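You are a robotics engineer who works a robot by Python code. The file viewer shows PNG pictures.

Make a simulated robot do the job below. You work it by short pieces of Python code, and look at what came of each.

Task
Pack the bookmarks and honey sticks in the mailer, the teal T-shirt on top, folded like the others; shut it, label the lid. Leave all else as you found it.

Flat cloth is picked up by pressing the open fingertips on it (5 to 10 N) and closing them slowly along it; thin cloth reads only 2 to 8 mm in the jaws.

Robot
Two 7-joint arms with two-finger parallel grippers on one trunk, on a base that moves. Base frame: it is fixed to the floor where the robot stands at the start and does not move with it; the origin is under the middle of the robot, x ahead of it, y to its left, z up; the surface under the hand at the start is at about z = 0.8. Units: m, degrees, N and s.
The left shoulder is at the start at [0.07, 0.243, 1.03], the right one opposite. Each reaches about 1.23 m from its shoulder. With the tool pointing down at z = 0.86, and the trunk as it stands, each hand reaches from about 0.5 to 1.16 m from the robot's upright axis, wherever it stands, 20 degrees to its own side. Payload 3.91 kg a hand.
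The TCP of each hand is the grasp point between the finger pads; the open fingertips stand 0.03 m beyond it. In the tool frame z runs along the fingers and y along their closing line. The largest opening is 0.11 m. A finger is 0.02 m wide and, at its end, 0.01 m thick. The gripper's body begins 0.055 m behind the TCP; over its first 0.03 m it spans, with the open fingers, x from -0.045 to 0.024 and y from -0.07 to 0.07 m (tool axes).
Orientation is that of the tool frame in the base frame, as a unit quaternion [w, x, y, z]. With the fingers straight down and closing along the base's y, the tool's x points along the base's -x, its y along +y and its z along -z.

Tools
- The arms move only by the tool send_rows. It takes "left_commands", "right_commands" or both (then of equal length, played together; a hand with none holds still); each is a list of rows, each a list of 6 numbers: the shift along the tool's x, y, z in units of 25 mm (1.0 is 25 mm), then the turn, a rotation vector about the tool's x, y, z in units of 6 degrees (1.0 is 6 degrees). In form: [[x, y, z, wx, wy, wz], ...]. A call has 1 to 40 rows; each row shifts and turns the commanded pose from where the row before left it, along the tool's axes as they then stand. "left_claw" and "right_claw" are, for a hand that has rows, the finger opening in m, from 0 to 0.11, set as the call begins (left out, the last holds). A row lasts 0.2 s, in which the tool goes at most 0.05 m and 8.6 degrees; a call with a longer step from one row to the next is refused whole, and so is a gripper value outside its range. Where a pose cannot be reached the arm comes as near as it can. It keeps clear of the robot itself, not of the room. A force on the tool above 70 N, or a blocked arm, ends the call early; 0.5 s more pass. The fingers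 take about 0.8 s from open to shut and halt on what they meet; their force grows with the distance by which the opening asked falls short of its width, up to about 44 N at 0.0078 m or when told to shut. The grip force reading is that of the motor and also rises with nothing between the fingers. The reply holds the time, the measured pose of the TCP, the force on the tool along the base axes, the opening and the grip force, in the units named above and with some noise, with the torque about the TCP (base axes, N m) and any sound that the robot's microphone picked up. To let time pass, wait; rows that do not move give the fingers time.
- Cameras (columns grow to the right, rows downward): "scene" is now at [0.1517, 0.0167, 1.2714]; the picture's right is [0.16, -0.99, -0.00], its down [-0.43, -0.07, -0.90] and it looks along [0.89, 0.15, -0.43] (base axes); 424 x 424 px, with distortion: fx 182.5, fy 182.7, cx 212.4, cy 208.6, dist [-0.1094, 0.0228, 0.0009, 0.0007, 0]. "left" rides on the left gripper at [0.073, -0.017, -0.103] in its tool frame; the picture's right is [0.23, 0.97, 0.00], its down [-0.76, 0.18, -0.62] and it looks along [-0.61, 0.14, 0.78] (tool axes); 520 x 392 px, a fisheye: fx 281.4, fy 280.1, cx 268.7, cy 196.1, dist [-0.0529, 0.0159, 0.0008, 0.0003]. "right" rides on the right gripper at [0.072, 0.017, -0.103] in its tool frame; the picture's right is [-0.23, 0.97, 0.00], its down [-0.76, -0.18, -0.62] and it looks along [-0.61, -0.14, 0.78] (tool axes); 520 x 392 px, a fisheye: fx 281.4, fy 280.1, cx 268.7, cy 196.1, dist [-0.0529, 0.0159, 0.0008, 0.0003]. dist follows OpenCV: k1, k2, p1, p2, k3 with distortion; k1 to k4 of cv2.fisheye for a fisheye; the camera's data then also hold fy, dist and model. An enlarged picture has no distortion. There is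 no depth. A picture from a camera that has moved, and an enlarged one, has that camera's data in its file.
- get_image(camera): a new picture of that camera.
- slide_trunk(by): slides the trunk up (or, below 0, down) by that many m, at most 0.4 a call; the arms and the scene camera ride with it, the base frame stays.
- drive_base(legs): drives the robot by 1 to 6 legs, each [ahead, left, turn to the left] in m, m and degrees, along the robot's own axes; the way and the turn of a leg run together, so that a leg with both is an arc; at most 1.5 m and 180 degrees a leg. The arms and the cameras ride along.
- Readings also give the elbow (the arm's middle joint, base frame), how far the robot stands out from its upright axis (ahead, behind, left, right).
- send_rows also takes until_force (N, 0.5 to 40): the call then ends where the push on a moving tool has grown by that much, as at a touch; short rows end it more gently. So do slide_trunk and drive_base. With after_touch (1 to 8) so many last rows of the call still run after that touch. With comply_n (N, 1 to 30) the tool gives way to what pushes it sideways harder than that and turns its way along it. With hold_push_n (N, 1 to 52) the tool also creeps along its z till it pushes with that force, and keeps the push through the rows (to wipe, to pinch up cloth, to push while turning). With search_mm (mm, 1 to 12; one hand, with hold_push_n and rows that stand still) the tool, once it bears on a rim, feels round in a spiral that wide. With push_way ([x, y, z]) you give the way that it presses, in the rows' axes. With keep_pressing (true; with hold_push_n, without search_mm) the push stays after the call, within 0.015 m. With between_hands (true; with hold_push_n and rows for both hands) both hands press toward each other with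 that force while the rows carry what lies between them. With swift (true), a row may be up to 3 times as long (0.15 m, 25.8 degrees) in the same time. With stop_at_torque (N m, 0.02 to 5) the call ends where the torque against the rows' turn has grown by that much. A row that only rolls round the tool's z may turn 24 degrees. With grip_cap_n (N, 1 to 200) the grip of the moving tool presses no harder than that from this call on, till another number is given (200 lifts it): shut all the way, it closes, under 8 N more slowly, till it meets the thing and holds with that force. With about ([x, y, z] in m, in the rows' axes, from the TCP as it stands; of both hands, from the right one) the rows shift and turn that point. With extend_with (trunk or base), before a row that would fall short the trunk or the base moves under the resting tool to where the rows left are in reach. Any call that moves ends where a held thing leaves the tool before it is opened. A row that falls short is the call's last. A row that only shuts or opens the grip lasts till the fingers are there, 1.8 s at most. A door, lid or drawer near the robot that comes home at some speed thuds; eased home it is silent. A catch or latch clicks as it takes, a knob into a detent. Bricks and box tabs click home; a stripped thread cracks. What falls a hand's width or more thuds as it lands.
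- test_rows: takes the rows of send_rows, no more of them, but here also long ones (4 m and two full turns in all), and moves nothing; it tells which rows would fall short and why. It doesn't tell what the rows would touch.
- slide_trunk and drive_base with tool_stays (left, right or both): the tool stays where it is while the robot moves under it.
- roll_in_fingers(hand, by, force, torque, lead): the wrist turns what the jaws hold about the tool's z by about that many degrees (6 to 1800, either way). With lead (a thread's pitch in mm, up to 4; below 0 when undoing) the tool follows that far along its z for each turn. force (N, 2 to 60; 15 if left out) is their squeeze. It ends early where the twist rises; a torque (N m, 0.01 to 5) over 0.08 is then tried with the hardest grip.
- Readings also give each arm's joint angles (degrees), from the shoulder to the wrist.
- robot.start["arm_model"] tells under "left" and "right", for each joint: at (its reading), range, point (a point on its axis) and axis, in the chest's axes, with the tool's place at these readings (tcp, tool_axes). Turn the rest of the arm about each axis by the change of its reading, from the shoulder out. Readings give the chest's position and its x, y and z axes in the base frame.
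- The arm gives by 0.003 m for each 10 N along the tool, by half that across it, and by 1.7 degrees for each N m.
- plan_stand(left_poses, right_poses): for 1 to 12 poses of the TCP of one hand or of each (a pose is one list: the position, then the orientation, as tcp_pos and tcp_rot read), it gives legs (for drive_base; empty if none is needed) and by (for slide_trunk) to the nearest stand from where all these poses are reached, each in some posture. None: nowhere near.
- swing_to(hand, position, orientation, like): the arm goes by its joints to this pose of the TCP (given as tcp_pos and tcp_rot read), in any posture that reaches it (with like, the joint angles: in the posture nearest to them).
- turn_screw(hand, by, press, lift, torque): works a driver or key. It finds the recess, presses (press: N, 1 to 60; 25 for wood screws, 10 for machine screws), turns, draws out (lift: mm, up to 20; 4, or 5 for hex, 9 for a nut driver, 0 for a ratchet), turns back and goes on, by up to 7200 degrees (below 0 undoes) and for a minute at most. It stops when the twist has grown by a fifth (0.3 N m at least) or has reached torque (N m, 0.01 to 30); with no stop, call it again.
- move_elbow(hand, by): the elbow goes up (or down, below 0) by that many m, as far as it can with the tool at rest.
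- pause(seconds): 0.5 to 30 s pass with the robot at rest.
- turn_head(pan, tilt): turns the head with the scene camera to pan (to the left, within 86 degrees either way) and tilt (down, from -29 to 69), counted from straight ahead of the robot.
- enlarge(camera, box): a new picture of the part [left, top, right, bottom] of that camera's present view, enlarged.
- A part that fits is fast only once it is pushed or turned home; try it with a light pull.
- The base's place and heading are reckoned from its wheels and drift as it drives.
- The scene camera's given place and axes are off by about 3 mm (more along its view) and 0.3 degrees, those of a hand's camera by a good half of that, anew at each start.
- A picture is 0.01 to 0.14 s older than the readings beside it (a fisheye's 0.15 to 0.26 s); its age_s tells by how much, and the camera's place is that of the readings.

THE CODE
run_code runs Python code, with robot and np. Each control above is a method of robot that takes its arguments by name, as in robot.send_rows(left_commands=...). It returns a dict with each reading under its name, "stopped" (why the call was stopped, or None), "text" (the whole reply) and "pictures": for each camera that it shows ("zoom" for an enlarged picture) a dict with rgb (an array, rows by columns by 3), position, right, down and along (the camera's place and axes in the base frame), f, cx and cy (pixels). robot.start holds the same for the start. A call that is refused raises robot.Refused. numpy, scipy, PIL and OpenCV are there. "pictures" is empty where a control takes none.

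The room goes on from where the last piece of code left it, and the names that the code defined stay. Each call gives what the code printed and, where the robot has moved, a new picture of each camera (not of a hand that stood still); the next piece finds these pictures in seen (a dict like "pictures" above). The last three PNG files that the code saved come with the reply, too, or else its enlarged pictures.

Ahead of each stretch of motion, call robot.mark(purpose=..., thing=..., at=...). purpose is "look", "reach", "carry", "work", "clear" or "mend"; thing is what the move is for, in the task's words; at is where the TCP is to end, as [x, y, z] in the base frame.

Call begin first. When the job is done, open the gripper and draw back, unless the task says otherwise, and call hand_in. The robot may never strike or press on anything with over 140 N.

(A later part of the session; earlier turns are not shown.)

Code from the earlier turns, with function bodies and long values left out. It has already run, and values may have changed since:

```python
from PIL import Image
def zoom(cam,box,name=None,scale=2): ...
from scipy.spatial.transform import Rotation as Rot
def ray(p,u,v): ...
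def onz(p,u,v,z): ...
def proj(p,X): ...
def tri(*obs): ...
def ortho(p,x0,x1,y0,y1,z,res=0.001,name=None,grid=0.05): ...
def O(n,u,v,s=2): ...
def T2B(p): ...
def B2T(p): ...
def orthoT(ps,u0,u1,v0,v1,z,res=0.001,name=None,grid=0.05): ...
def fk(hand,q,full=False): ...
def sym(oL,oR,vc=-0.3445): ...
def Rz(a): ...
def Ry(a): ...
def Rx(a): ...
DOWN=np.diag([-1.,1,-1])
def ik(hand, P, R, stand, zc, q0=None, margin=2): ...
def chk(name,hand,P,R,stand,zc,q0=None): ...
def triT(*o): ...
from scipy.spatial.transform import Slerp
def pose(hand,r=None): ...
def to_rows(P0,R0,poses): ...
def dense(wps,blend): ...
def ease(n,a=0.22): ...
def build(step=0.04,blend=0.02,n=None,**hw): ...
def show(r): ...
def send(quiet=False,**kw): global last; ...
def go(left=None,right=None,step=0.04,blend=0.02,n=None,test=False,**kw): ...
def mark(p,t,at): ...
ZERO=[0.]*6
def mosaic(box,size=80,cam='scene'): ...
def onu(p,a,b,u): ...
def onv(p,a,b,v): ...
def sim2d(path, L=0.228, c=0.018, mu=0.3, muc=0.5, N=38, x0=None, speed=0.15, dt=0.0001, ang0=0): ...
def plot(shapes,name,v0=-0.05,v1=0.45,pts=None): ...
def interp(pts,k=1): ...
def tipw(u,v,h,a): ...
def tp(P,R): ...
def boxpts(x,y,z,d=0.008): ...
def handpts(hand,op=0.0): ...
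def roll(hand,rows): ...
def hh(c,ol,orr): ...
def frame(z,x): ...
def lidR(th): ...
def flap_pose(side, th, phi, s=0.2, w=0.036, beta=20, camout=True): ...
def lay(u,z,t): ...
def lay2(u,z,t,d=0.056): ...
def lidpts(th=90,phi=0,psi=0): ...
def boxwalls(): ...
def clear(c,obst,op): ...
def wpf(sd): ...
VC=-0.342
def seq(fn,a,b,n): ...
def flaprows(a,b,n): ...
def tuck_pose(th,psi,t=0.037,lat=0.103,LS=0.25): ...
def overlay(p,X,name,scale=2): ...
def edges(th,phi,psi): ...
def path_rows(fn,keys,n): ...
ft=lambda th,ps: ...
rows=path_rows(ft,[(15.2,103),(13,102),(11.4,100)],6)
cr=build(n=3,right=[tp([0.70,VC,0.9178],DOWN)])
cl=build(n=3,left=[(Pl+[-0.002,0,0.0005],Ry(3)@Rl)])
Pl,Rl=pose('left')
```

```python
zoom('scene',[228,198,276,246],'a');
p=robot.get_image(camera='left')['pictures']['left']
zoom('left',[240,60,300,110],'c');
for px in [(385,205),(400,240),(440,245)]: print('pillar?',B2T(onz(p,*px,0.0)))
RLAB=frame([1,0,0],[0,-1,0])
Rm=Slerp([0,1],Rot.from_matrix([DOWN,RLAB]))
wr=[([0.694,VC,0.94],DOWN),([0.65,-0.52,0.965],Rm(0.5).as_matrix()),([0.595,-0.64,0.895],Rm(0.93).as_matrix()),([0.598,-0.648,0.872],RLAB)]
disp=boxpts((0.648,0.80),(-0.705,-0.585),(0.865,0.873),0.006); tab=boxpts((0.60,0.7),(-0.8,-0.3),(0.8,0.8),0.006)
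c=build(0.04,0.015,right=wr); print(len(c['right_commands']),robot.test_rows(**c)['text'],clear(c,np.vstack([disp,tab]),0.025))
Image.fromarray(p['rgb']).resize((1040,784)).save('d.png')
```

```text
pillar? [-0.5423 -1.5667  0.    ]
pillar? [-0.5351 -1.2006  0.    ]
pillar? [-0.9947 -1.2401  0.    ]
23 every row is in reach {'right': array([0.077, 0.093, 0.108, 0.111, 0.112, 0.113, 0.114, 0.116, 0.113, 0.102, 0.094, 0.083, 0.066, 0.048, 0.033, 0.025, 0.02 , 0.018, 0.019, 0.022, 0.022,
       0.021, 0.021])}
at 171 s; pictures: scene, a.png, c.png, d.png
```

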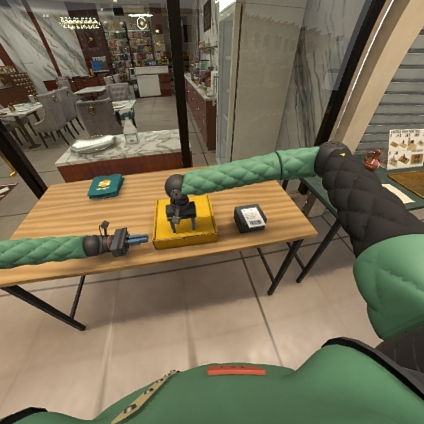

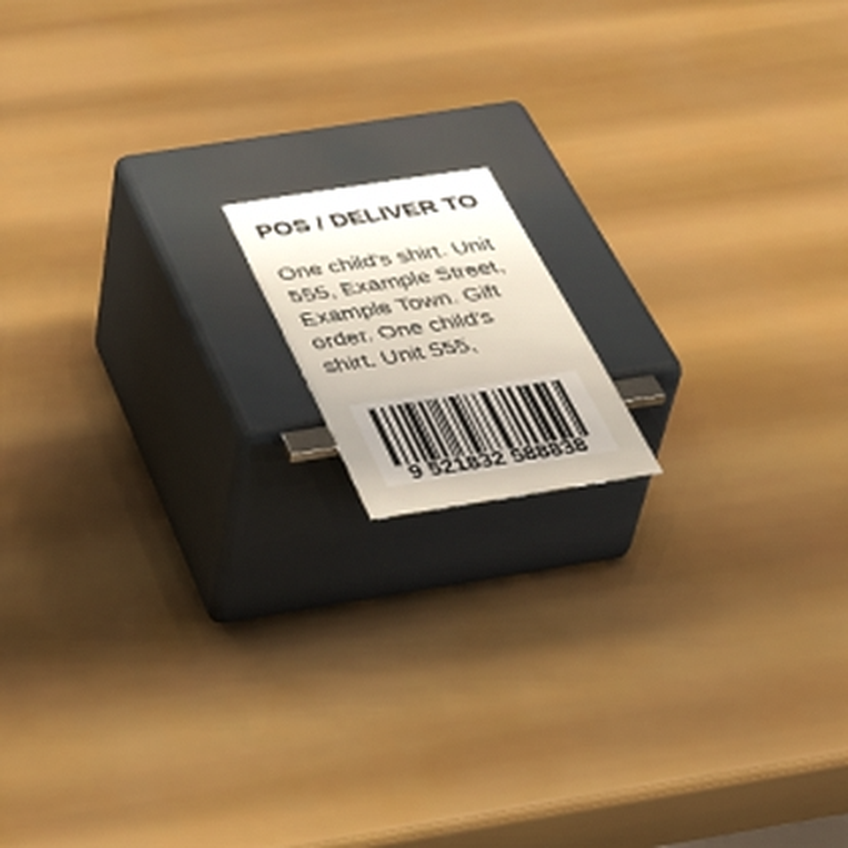

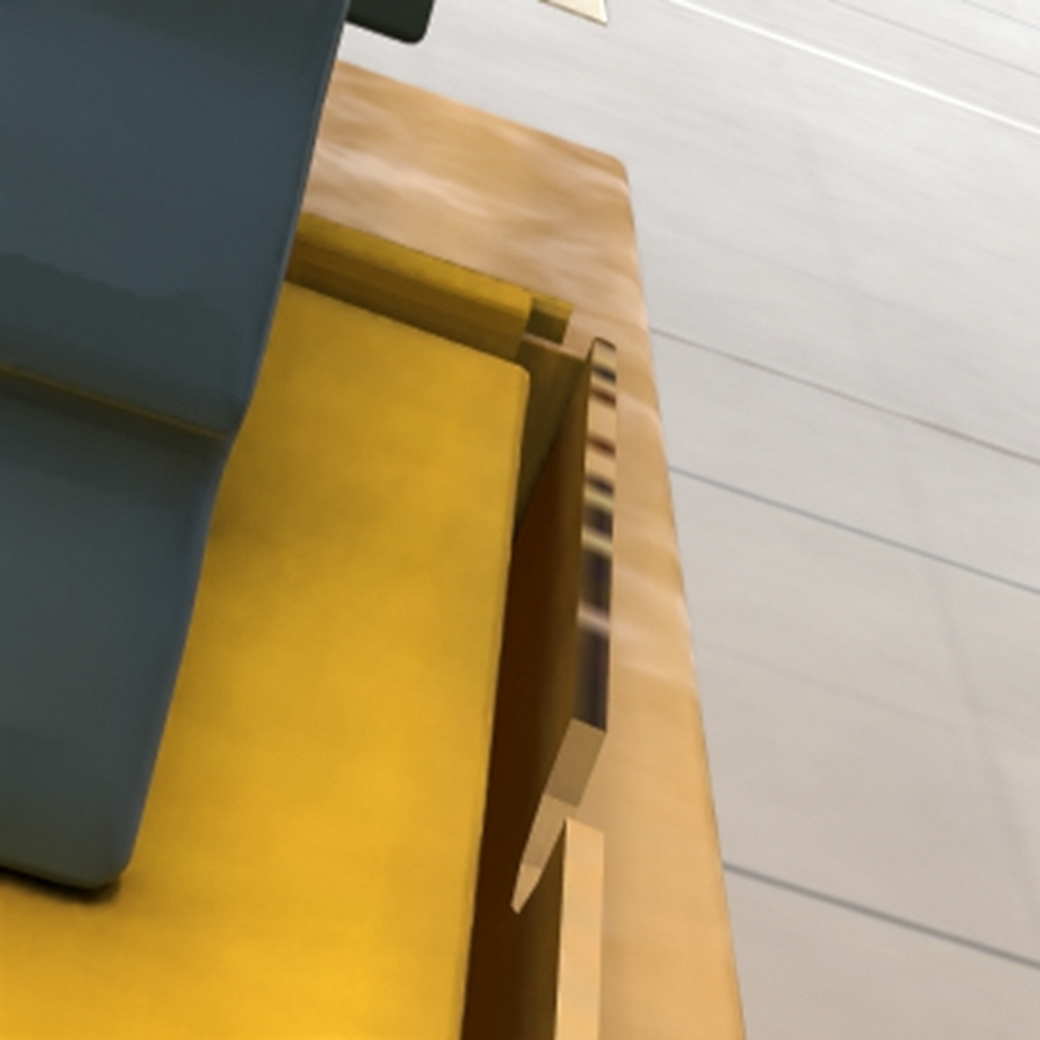

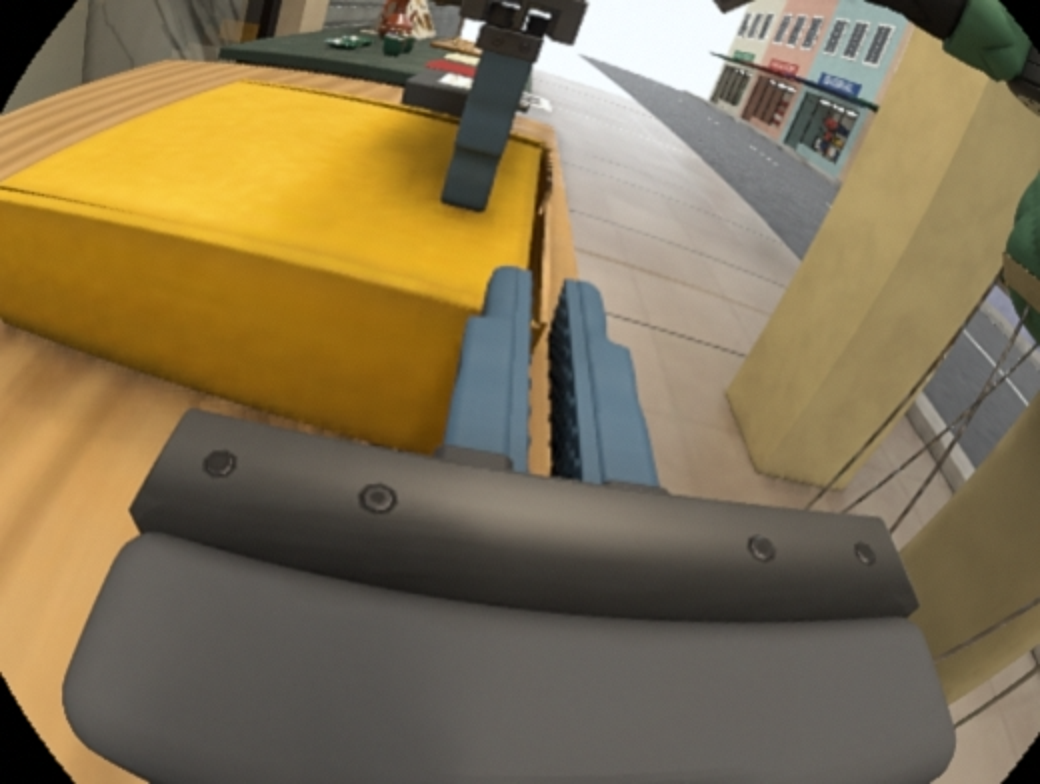

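```python
for px in [(370,520),(664,472),(222,206),(488,167),(291,457),(664,396)]: print(B2T(onz(*O('a',*px),0.872)))
mark('reach','label',[0.634,-0.648,0.872])
send(**c,right_claw=0.025);
zoom('right',[170,20,370,200],'b');zoom('left',[120,20,360,210],'c');zoom('scene',[145,185,280,275],'a');
```

```text
[ 0.6469 -0.6114  0.872 ]
[ 0.6477 -0.6885  0.872 ]
[ 0.7621 -0.611   0.872 ]
[ 0.7631 -0.6876  0.872 ]
[ 0.6705 -0.5992  0.872 ]
[ 0.6722 -0.6993  0.872 ]
t=176.4 stop=None
 left P[ 0.6643 -0.1672  0.8833] z[-0. -1.  0.] y[-1.    0.    0.08] F[0.4 0.8 0.7] T[-0.01  0.    0.01] open 0.0076 grip 0.0 q[  84   60 -123  109 -156  -46   42]
 right P[ 0.597  -0.6496  0.8701] z[ 1. -0.  0.] y[ 0. -0. -1.] F[ 0.2 -0.5 -0.5] T[-0.01 -0.03 -0.01] open 0.0247 grip 0.1 q[  79   62 -134  134  -49  -87   32]
right joints allow a turn about the tool's z of: [150.0, -210.0]
at 176 s; pictures: scene, right, b.png, c.png, a.png
```

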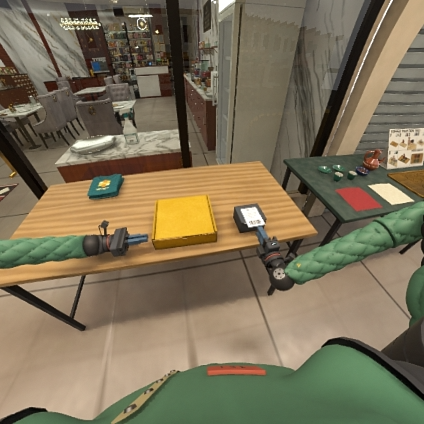

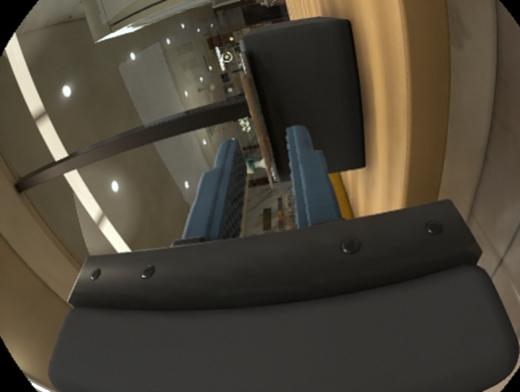

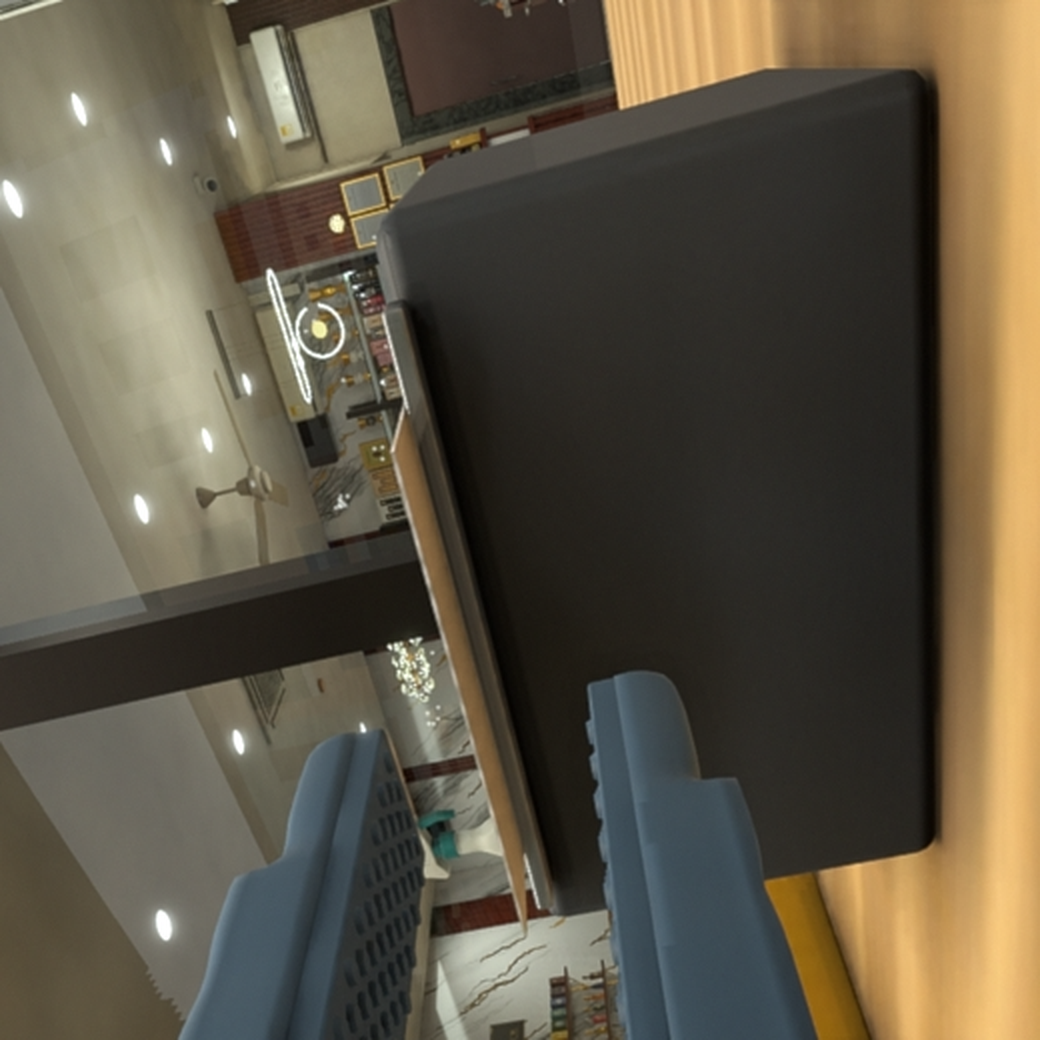

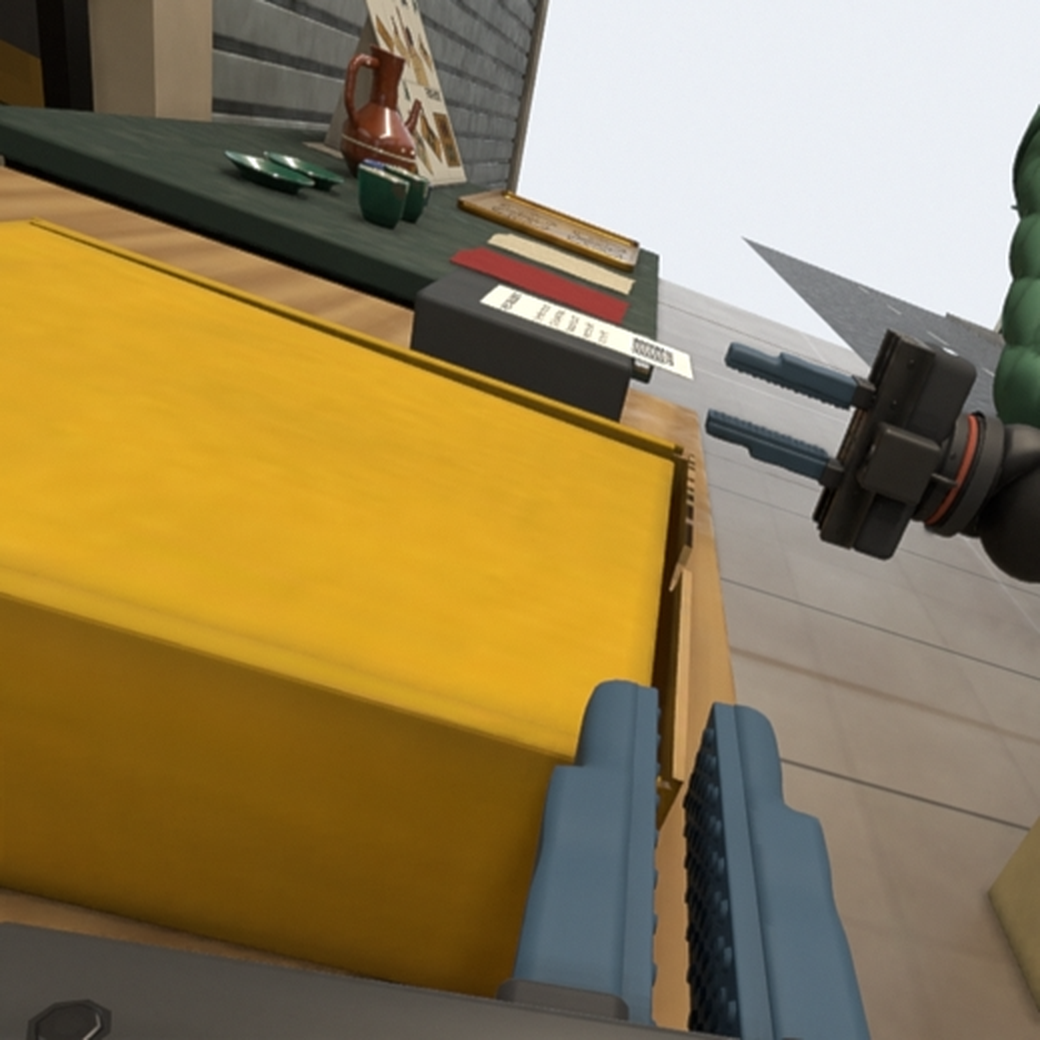

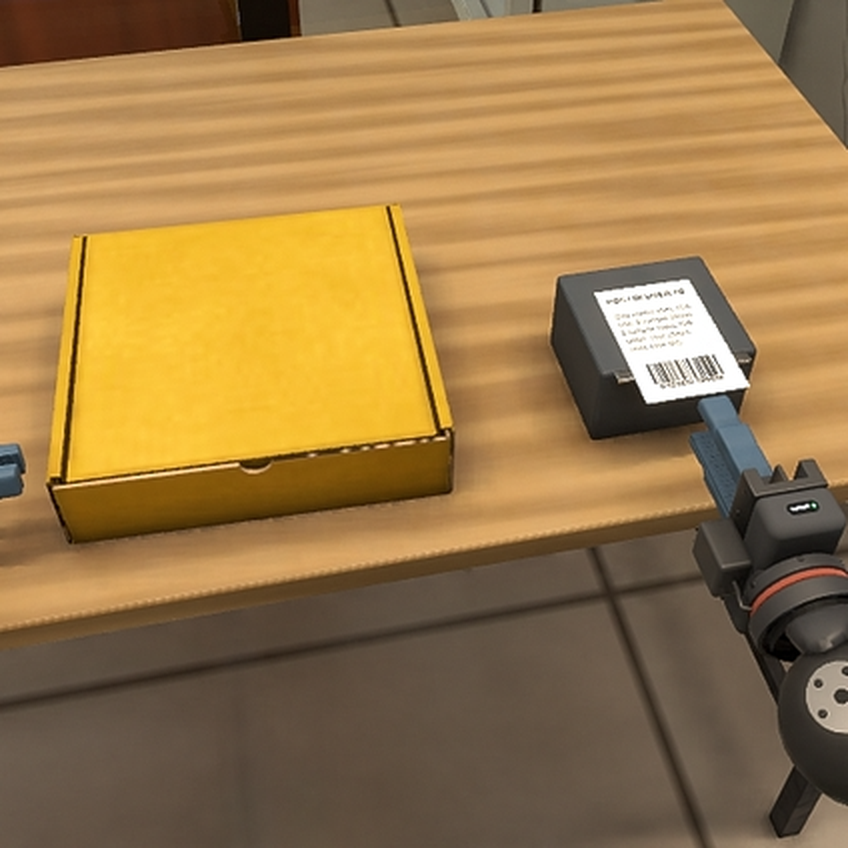

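```python
A_=triT(O('b',391,452),O('a',750,387)); B_=triT(O('b',526,935),O('a',646,404),O('c',692,378)); print(A_,B_)
print('bar',triT(O('b',386,305),O('a',751,359)))
print('lid',[B2T(onz(*O('a',*px),0.868)) for px in[(48,481),(454,428),(73,236),(400,205)]])
zl=(A_[0][2]+B_[0][2])/2; print(zl)
```

```text
(array([ 0.6449, -0.6868,  0.876 ]), [0.0009, 0.0009]) (array([ 0.6461, -0.6107,  0.8751]), [0.0018, 0.0016, 0.0008])
bar (array([ 0.6706, -0.6989,  0.8754]), [0.0008, 0.0008])
lid [array([ 0.6631, -0.2071,  0.868 ]), array([ 0.6551, -0.4766,  0.868 ]), array([ 0.9165, -0.2155,  0.868 ]), array([ 0.9044, -0.4852,  0.868 ])]
0.8755718593677029
at 176 s; pictures: none, as the robot has not moved
```

```python
go(right=[([0.635,-0.649,0.8748],RLAB)],step=0.015,right_claw=0.014);
send(right_commands=[ZERO],right_claw=0.0,grip_cap_n=200);
zoom('right',[170,20,370,200],'b');zoom('left',[230,20,330,90],'c');
```

```text
t=177.7 stop=None
 left P[ 0.664  -0.1674  0.883 ] z[-0. -1.  0.] y[-1.    0.    0.08] F[ 0.9 -0.2  1.1] T[ 0.02 -0.02  0.  ] open 0.0076 grip 0.1 q[  84   60 -123  109 -156  -46   42]
 right P[ 0.6351 -0.6489  0.8744] z[ 1. -0. -0.] y[-0. -0. -1.] F[-0.5 -0.6  0.9] T[-0.03 -0.02  0.01] open 0.0157 grip 0.1 q[  75   64 -125  131  -47  -81   30]
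right joints allow a turn about the tool's z of: [150.0, -210.0]
t=178.2 stop=None
 left P[ 0.664  -0.1673  0.8834] z[-0. -1.  0.] y[-1.    0.    0.08] F[0.6 0.5 0.5] T[ 0.03 -0.01  0.03] open 0.0076 grip 0.0 q[  84   60 -123  109 -156  -46   42]
 right P[ 0.6354 -0.6484  0.8751] z[1. 0. 0.] y[ 0. -0. -1.] F[-0.6 -2.7  4.3] T[ 0.04 -0.16  0.14] open 0.0000 grip 43.5 q[  75   64 -125  131  -47  -81   30]
right joints allow a turn about the tool's z of: [150.0, -210.0]
at 178 s; pictures: scene, right, b.png, c.png
```

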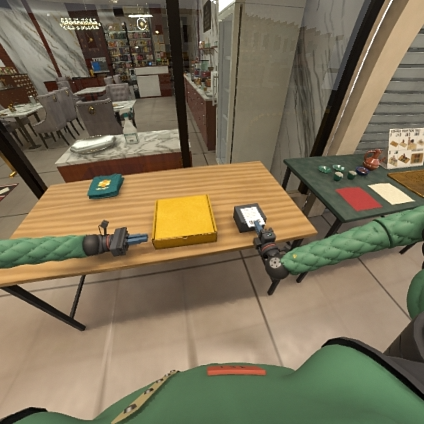

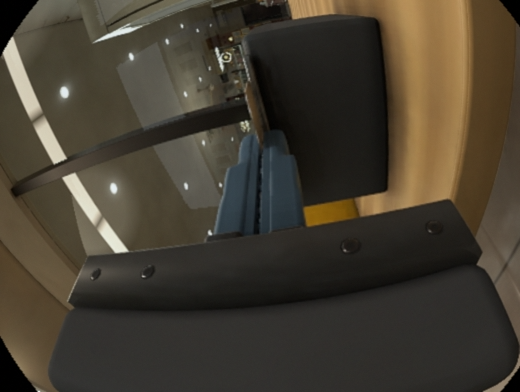

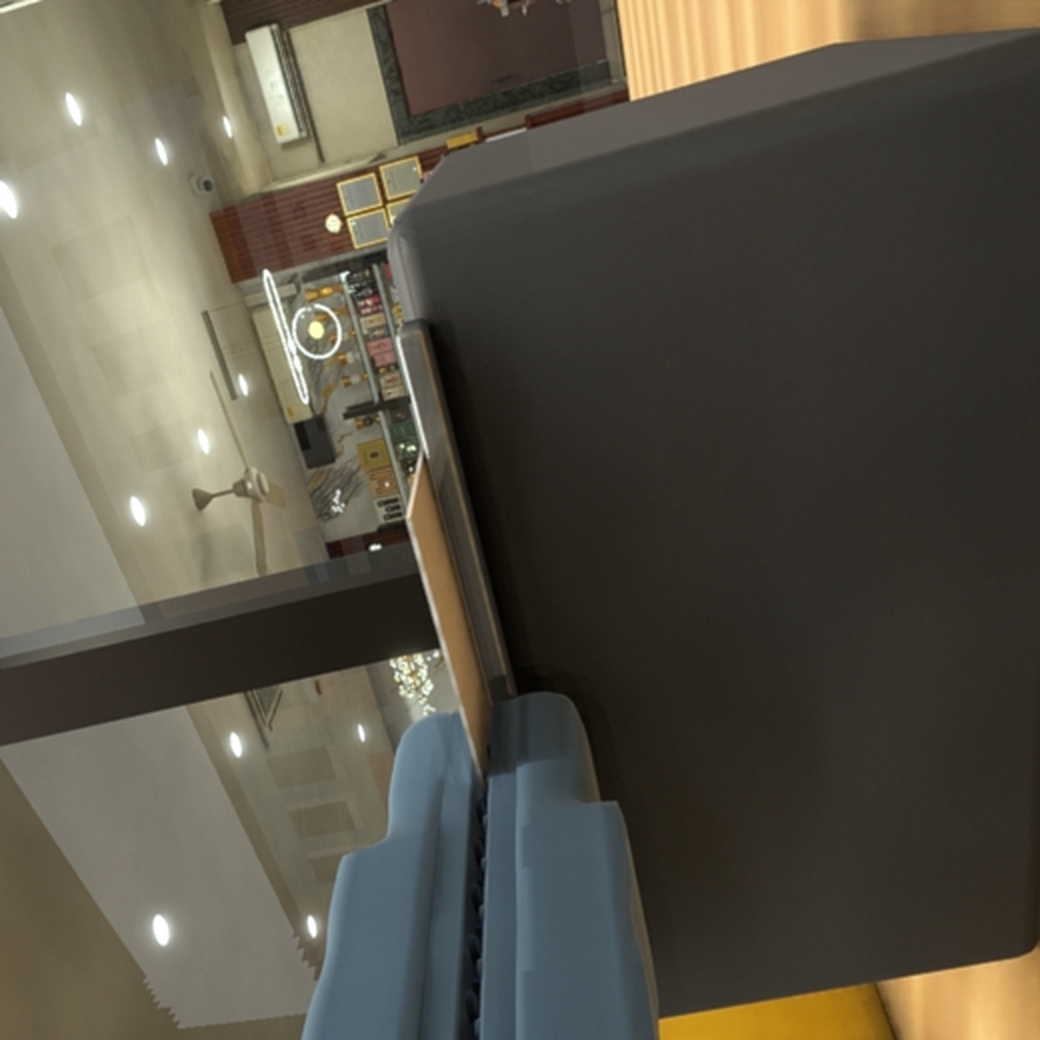

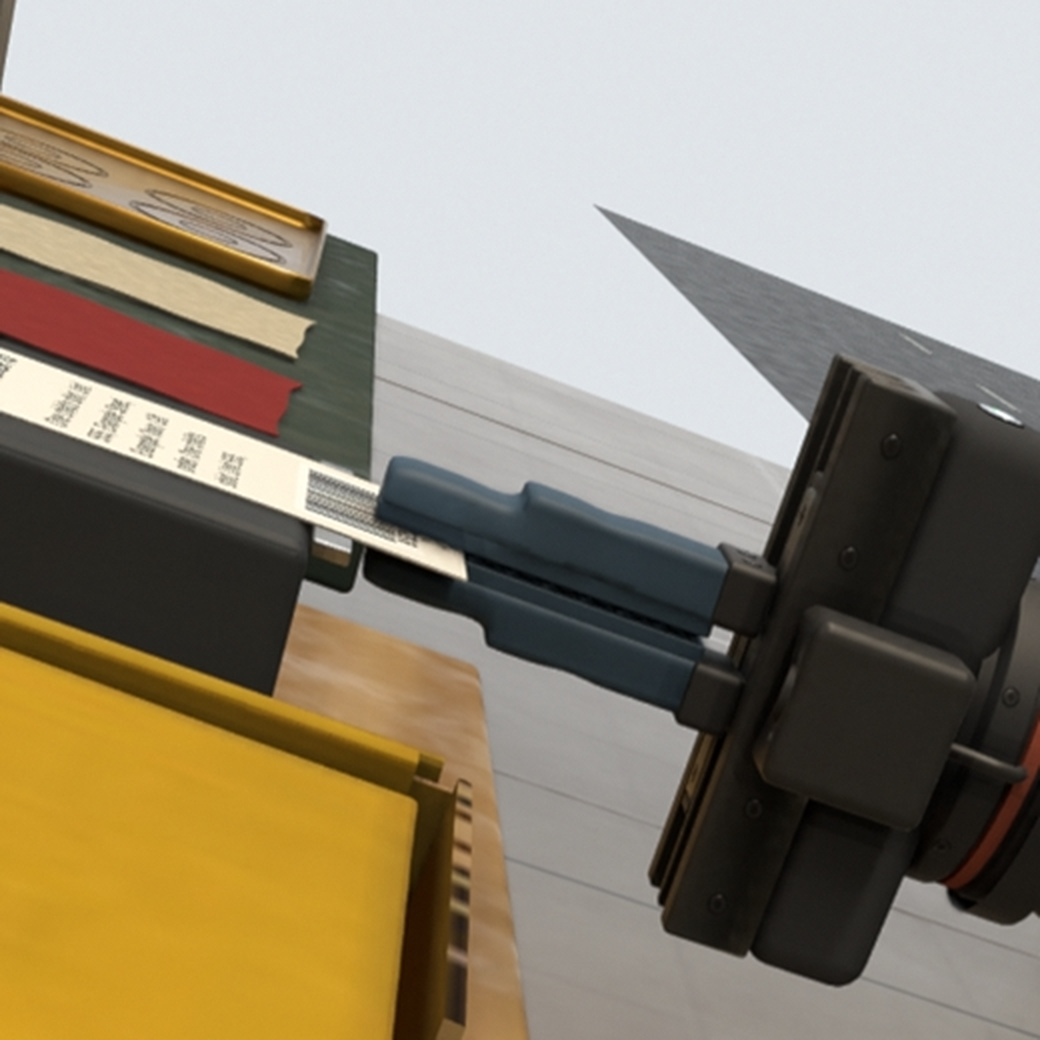

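```python
mark('work','label',[0.637,-0.649,0.895])
def lab(u,v,z,p,yaw=0): return tp([u,v,z],Rz(yaw)@Ry(p)@RLAB)
print(lab(0.666,-0.649,0.89,8)[1][:,2])
go(right=[lab(0.6665,-0.6487,0.890,8)],n=6,until_force=15);
zoom('right',[170,0,370,200],'b');zoom('left',[200,10,330,90],'c');
```

```text
[ 0.9903  0.     -0.1392]
t=179.9 stop=None
 left P[ 0.6641 -0.1673  0.8834] z[-0. -1.  0.] y[-1.    0.    0.07] F[-0.6  0.3 -0.1] T[-0.04 -0.02 -0.04] open 0.0076 grip 0.0 q[  84   60 -123  109 -156  -46   42]
 right P[ 0.6362 -0.6501  0.8933] z[ 0.99 -0.   -0.14] y[-0.14  0.   -0.99] F[-0.4 -0.3 -0.5] T[-0.01  0.    0.02] open 0.0000 grip 43.5 q[  75   67 -120  134  -36  -75   24]
right joints allow a turn about the tool's z of: [160.0, -200.0]
at 180 s; pictures: scene, right, b.png, c.png
```

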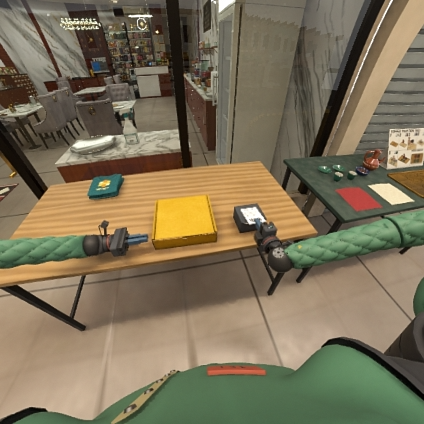

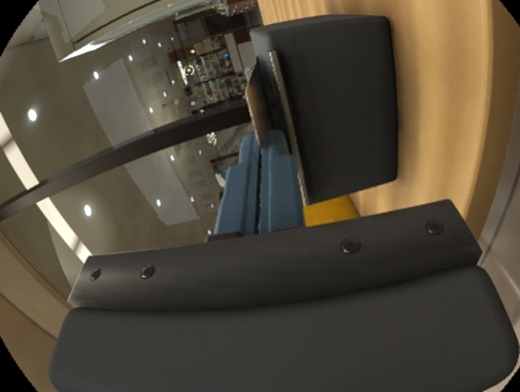

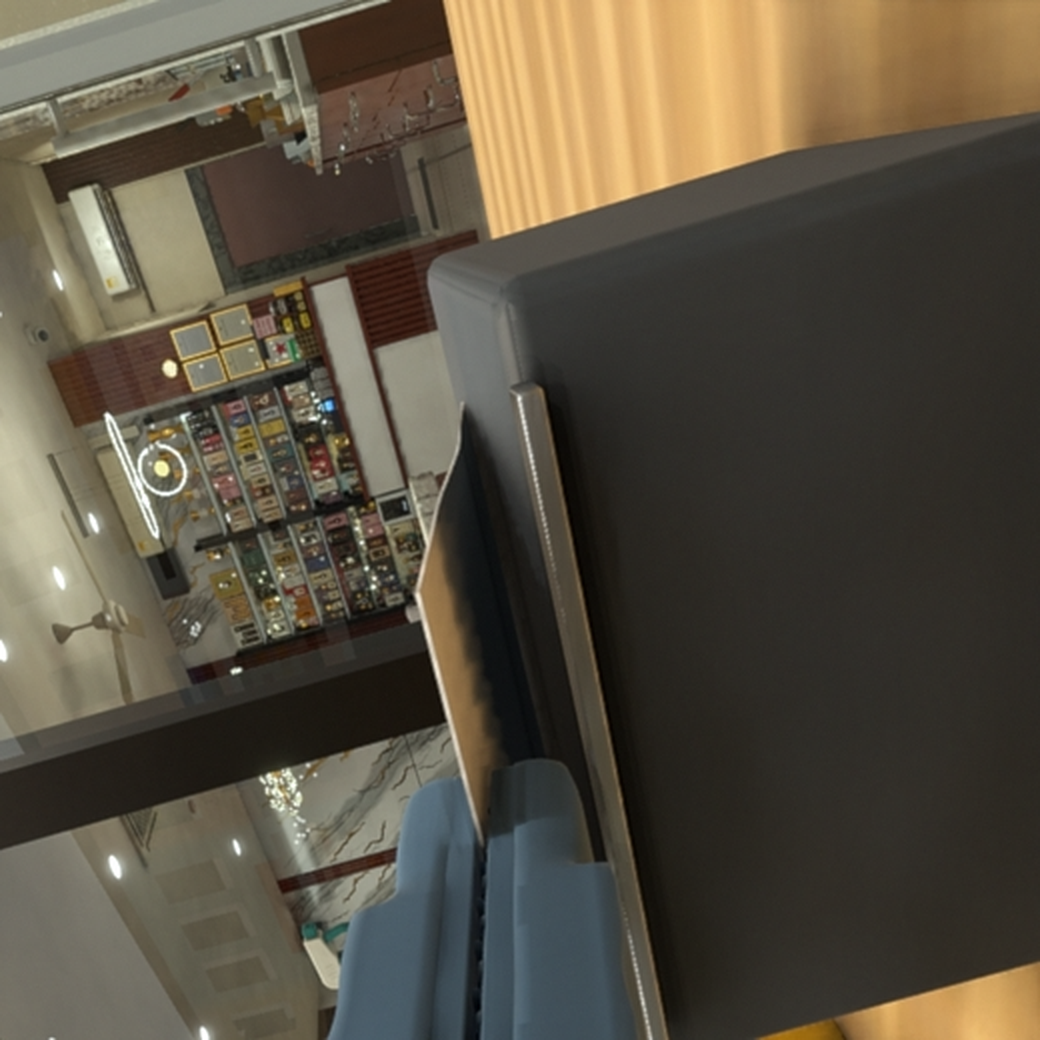

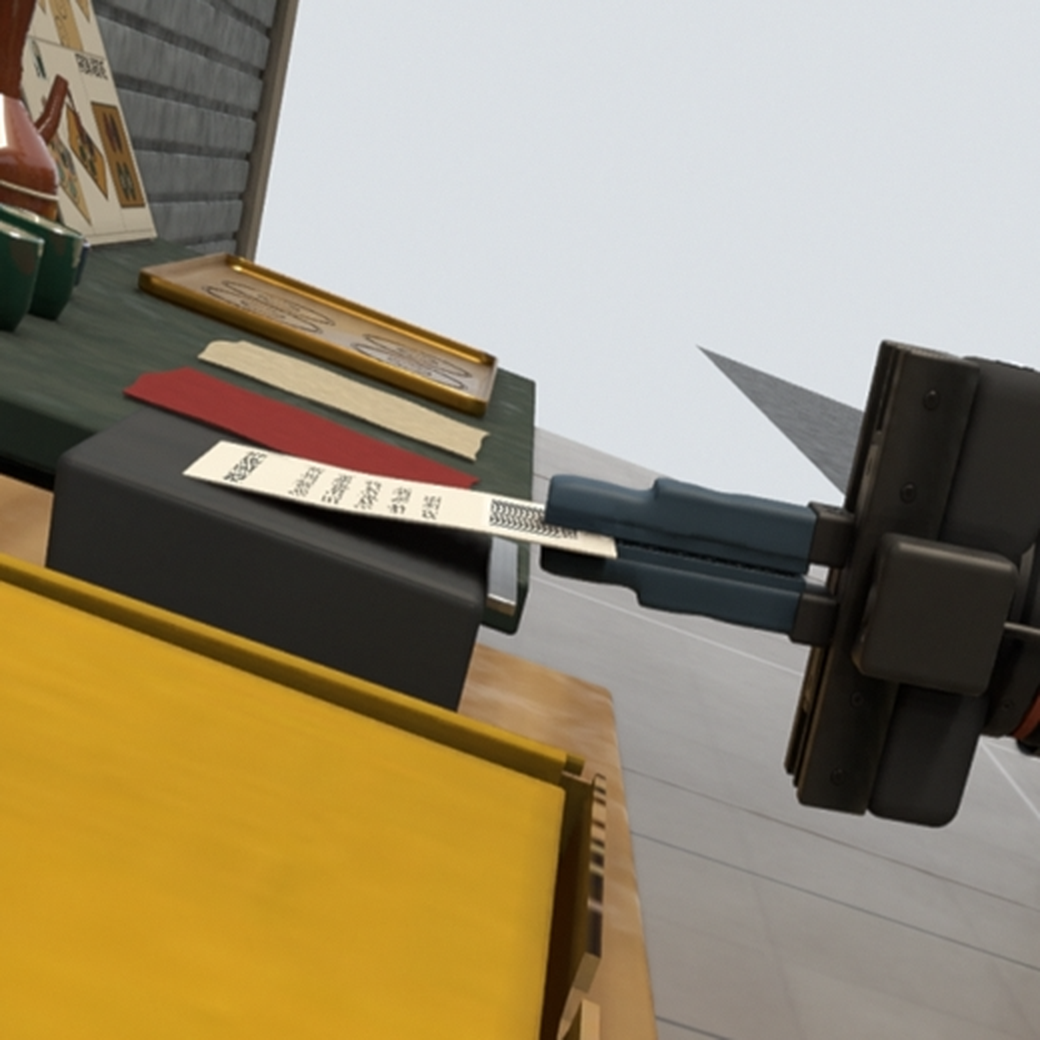

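```python
go(right=[lab(0.673,-0.6487,0.912,18),lab(0.680,-0.6487,0.945,20)],n=8,blend=0.006,until_force=12);
zoom('left',[190,0,330,90],'c');zoom('scene',[225,185,295,255],'a');
```

```text
t=182.9 stop=None
 left P[ 0.6641 -0.1674  0.8833] z[-0. -1.  0.] y[-1.    0.    0.07] F[ 0.2 -0.4 -0.7] T[-0.02  0.02  0.  ] open 0.0076 grip 0.0 q[  84   60 -123  109 -156  -46   42]
 right P[ 0.6544 -0.6469  0.955 ] z[ 0.94  0.   -0.34] y[-0.34  0.   -0.94] F[-0.4  0.1 -0.5] T[ 0.01 -0.    0.01] open 0.0000 grip 43.1 q[  85   70 -117  139  -12  -68   13]
right joints allow a turn about the tool's z of: [170.0, -200.0]
at 183 s; pictures: scene, right, c.png, a.png
```

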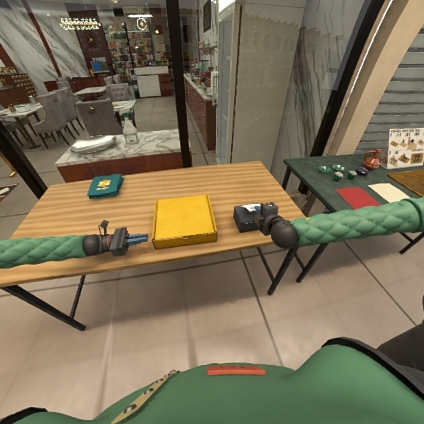

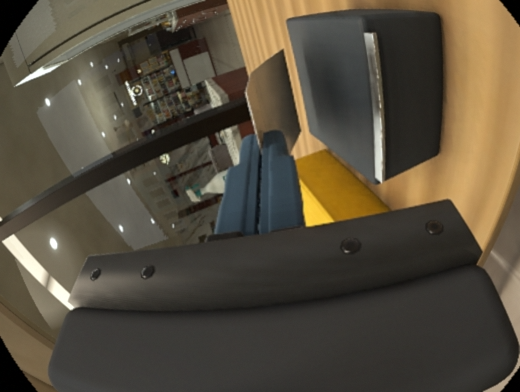

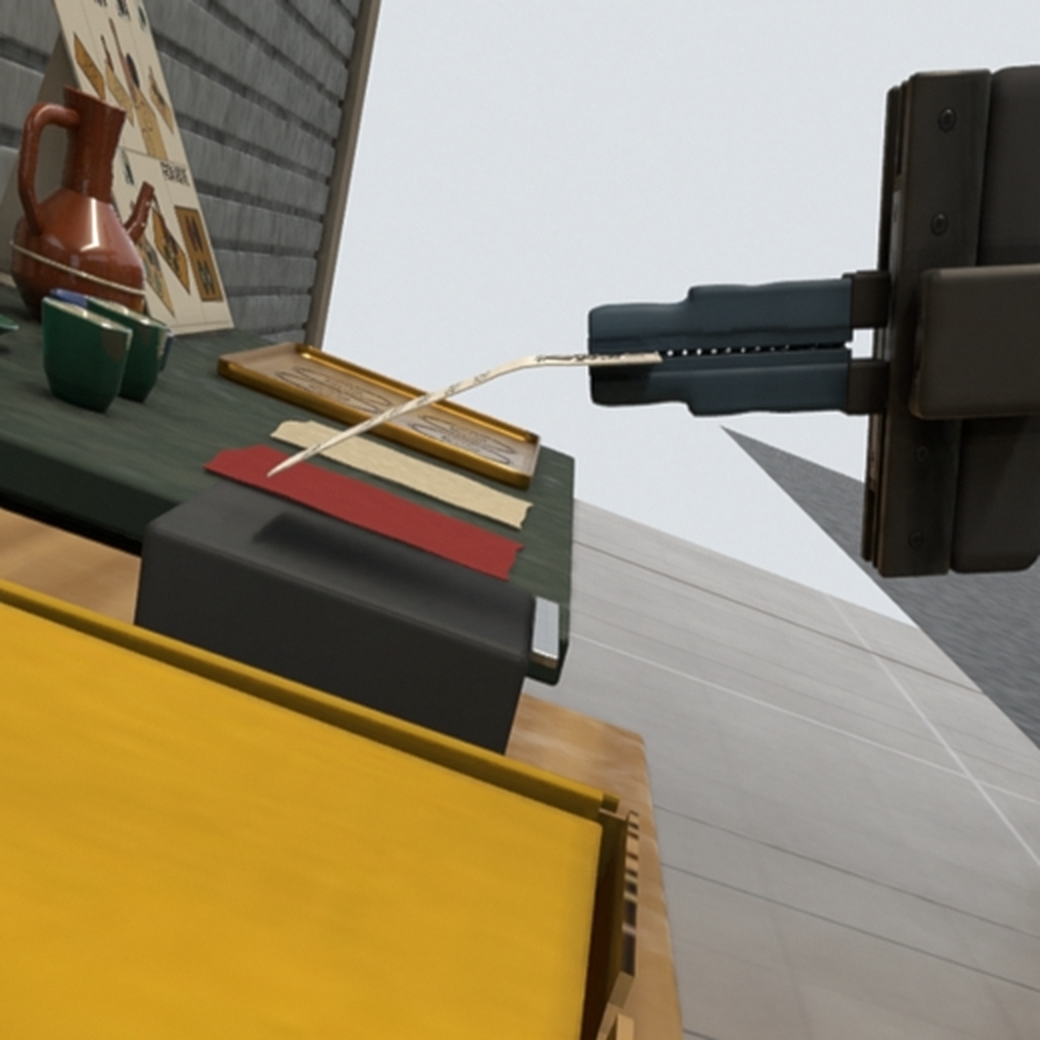

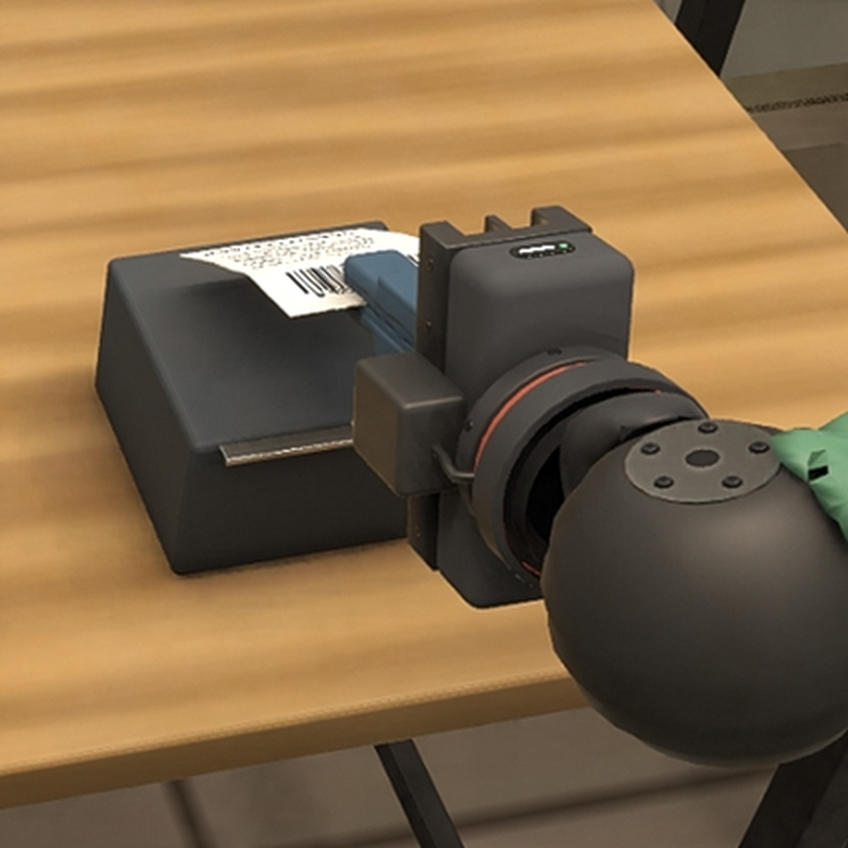

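```python
VL=-0.346; YW=-2
R0=pose('left')[1]; P0=pose('left')[0]
cands={}
RLp=Rz(YW)@Rz(-90)@DOWN
for name,mids,Rf in [('direct -v',[],Rz(YW)@Rz(90)@DOWN),('tilt45',[],Rz(YW)@Rx(45)@R0),
                     ('via u, x=+v',[frame([0.75,-0.45,-0.5],[0,0.6,0.8])],RLp),('via u, x=-v',[frame([0.75,-0.45,-0.5],[0,-0.3,1])],Rz(YW)@Rz(90)@DOWN)]:
    w=[(P0+[0.01,0.0,0.05],R0)]+[(np.array([0.76,-0.2,0.97]),m) for m in mids]+[tp([0.80,VL+0.02,0.96],Rf)]
    c=build(0.04,0.015,left=w); cands[name]=w
    print(name,len(c['left_commands']),Rf[:,2].round(2),robot.test_rows(**c)['text'] if len(c['left_commands'])<=40 else 'long')
```

```text
direct -v 18 [ 0.  0. -1.] left hand would fall short: row 9, 10, 11, 12, 13, 14, 15, 16, 17 (row 9: joint 3, 5 at its end (1 is at the shoulder); short by 0.013 m and 6.0 degrees; another posture of the arm reaches the last pose; with extend_with the robot looks for a place from which the rows are in reach)
tilt45 10 [-0.03 -0.71 -0.71] left hand would fall short: row 9, 10 (row 9: joint 3, 5 at its end (1 is at the shoulder); short by 0.009 m and 3.0 degrees; another posture of the arm reaches the last pose; with extend_with the robot looks for a place from which the rows are in reach)
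via u, x=+v 33 [ 0.  0. -1.] every row is in reach
via u, x=-v 26 [ 0.  0. -1.] every row is in reach
at 183 s; pictures: scene
```

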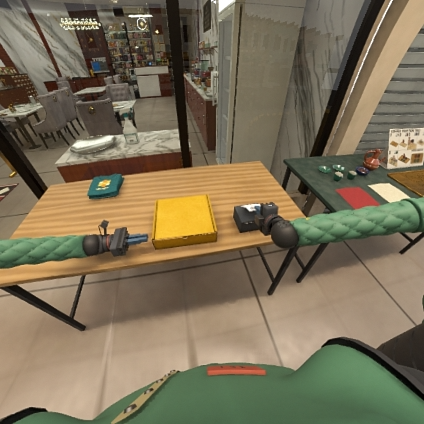

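```python
RP=Rz(76)@DOWN
wl=[(P0+[0.01,0.0,0.05],R0),(np.array([0.76,-0.2,0.975]),frame([0.7,-0.45,-0.55],[0,-0.3,1])),tp([0.795,VL+0.01,0.955],RP)]
wr=[lab(0.70,-0.60,0.955,17),lab(0.748,VL-0.04,0.945,14,YW),lab(0.750,VL+0.001,0.927,14,YW)]
c=build(0.042,0.015,left=wl,right=wr); tr=robot.test_rows(**c)['text']; d=hh(c,0.028,0.0); lidtop=boxpts((0.655,0.916),(-0.485,-0.207),(0.869,0.869),0.006)
cl=clear(c,np.vstack([lidtop,boxwalls()]),0.028); print(len(d),tr,d.min(),{k:v.min() for k,v in cl.items()})
assert 'every' in tr and d.min()>0.02
mark('carry','label',lab(0.733,VL,0.878,16,YW)[0])
send(**c,left_claw=0.028);
zoom('scene',[140,175,235,270],'a');zoom('right',[200,0,400,200],'b');
```

```text
25 every row is in reach 0.023 {'left': np.float64(0.016), 'right': np.float64(0.011)}
t=188.4 stop=None
 left P[ 0.7926 -0.3353  0.9869] z[-0.  0. -1.] y[-0.97  0.24  0.  ] F[-0.2  0.1  0.2] T[-0.02  0.04 -0.01] open 0.0276 grip 0.0 q[ 100   28 -109  101  -84   75  -32]
 right P[ 0.7188 -0.3458  0.9336] z[ 0.97 -0.03 -0.25] y[-0.25 -0.   -0.97] F[ 0.8  0.7 -0.8] T[ 0.01 -0.01  0.01] open 0.0000 grip 43.1 q[  78   28 -109  124   -7  -97   16]
left joints allow a turn about the tool's z of: [130.0, -220.0]
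right joints allow a turn about the tool's z of: [230.0, -230.0]
at 188 s; pictures: scene, right, left, a.png, b.png
```

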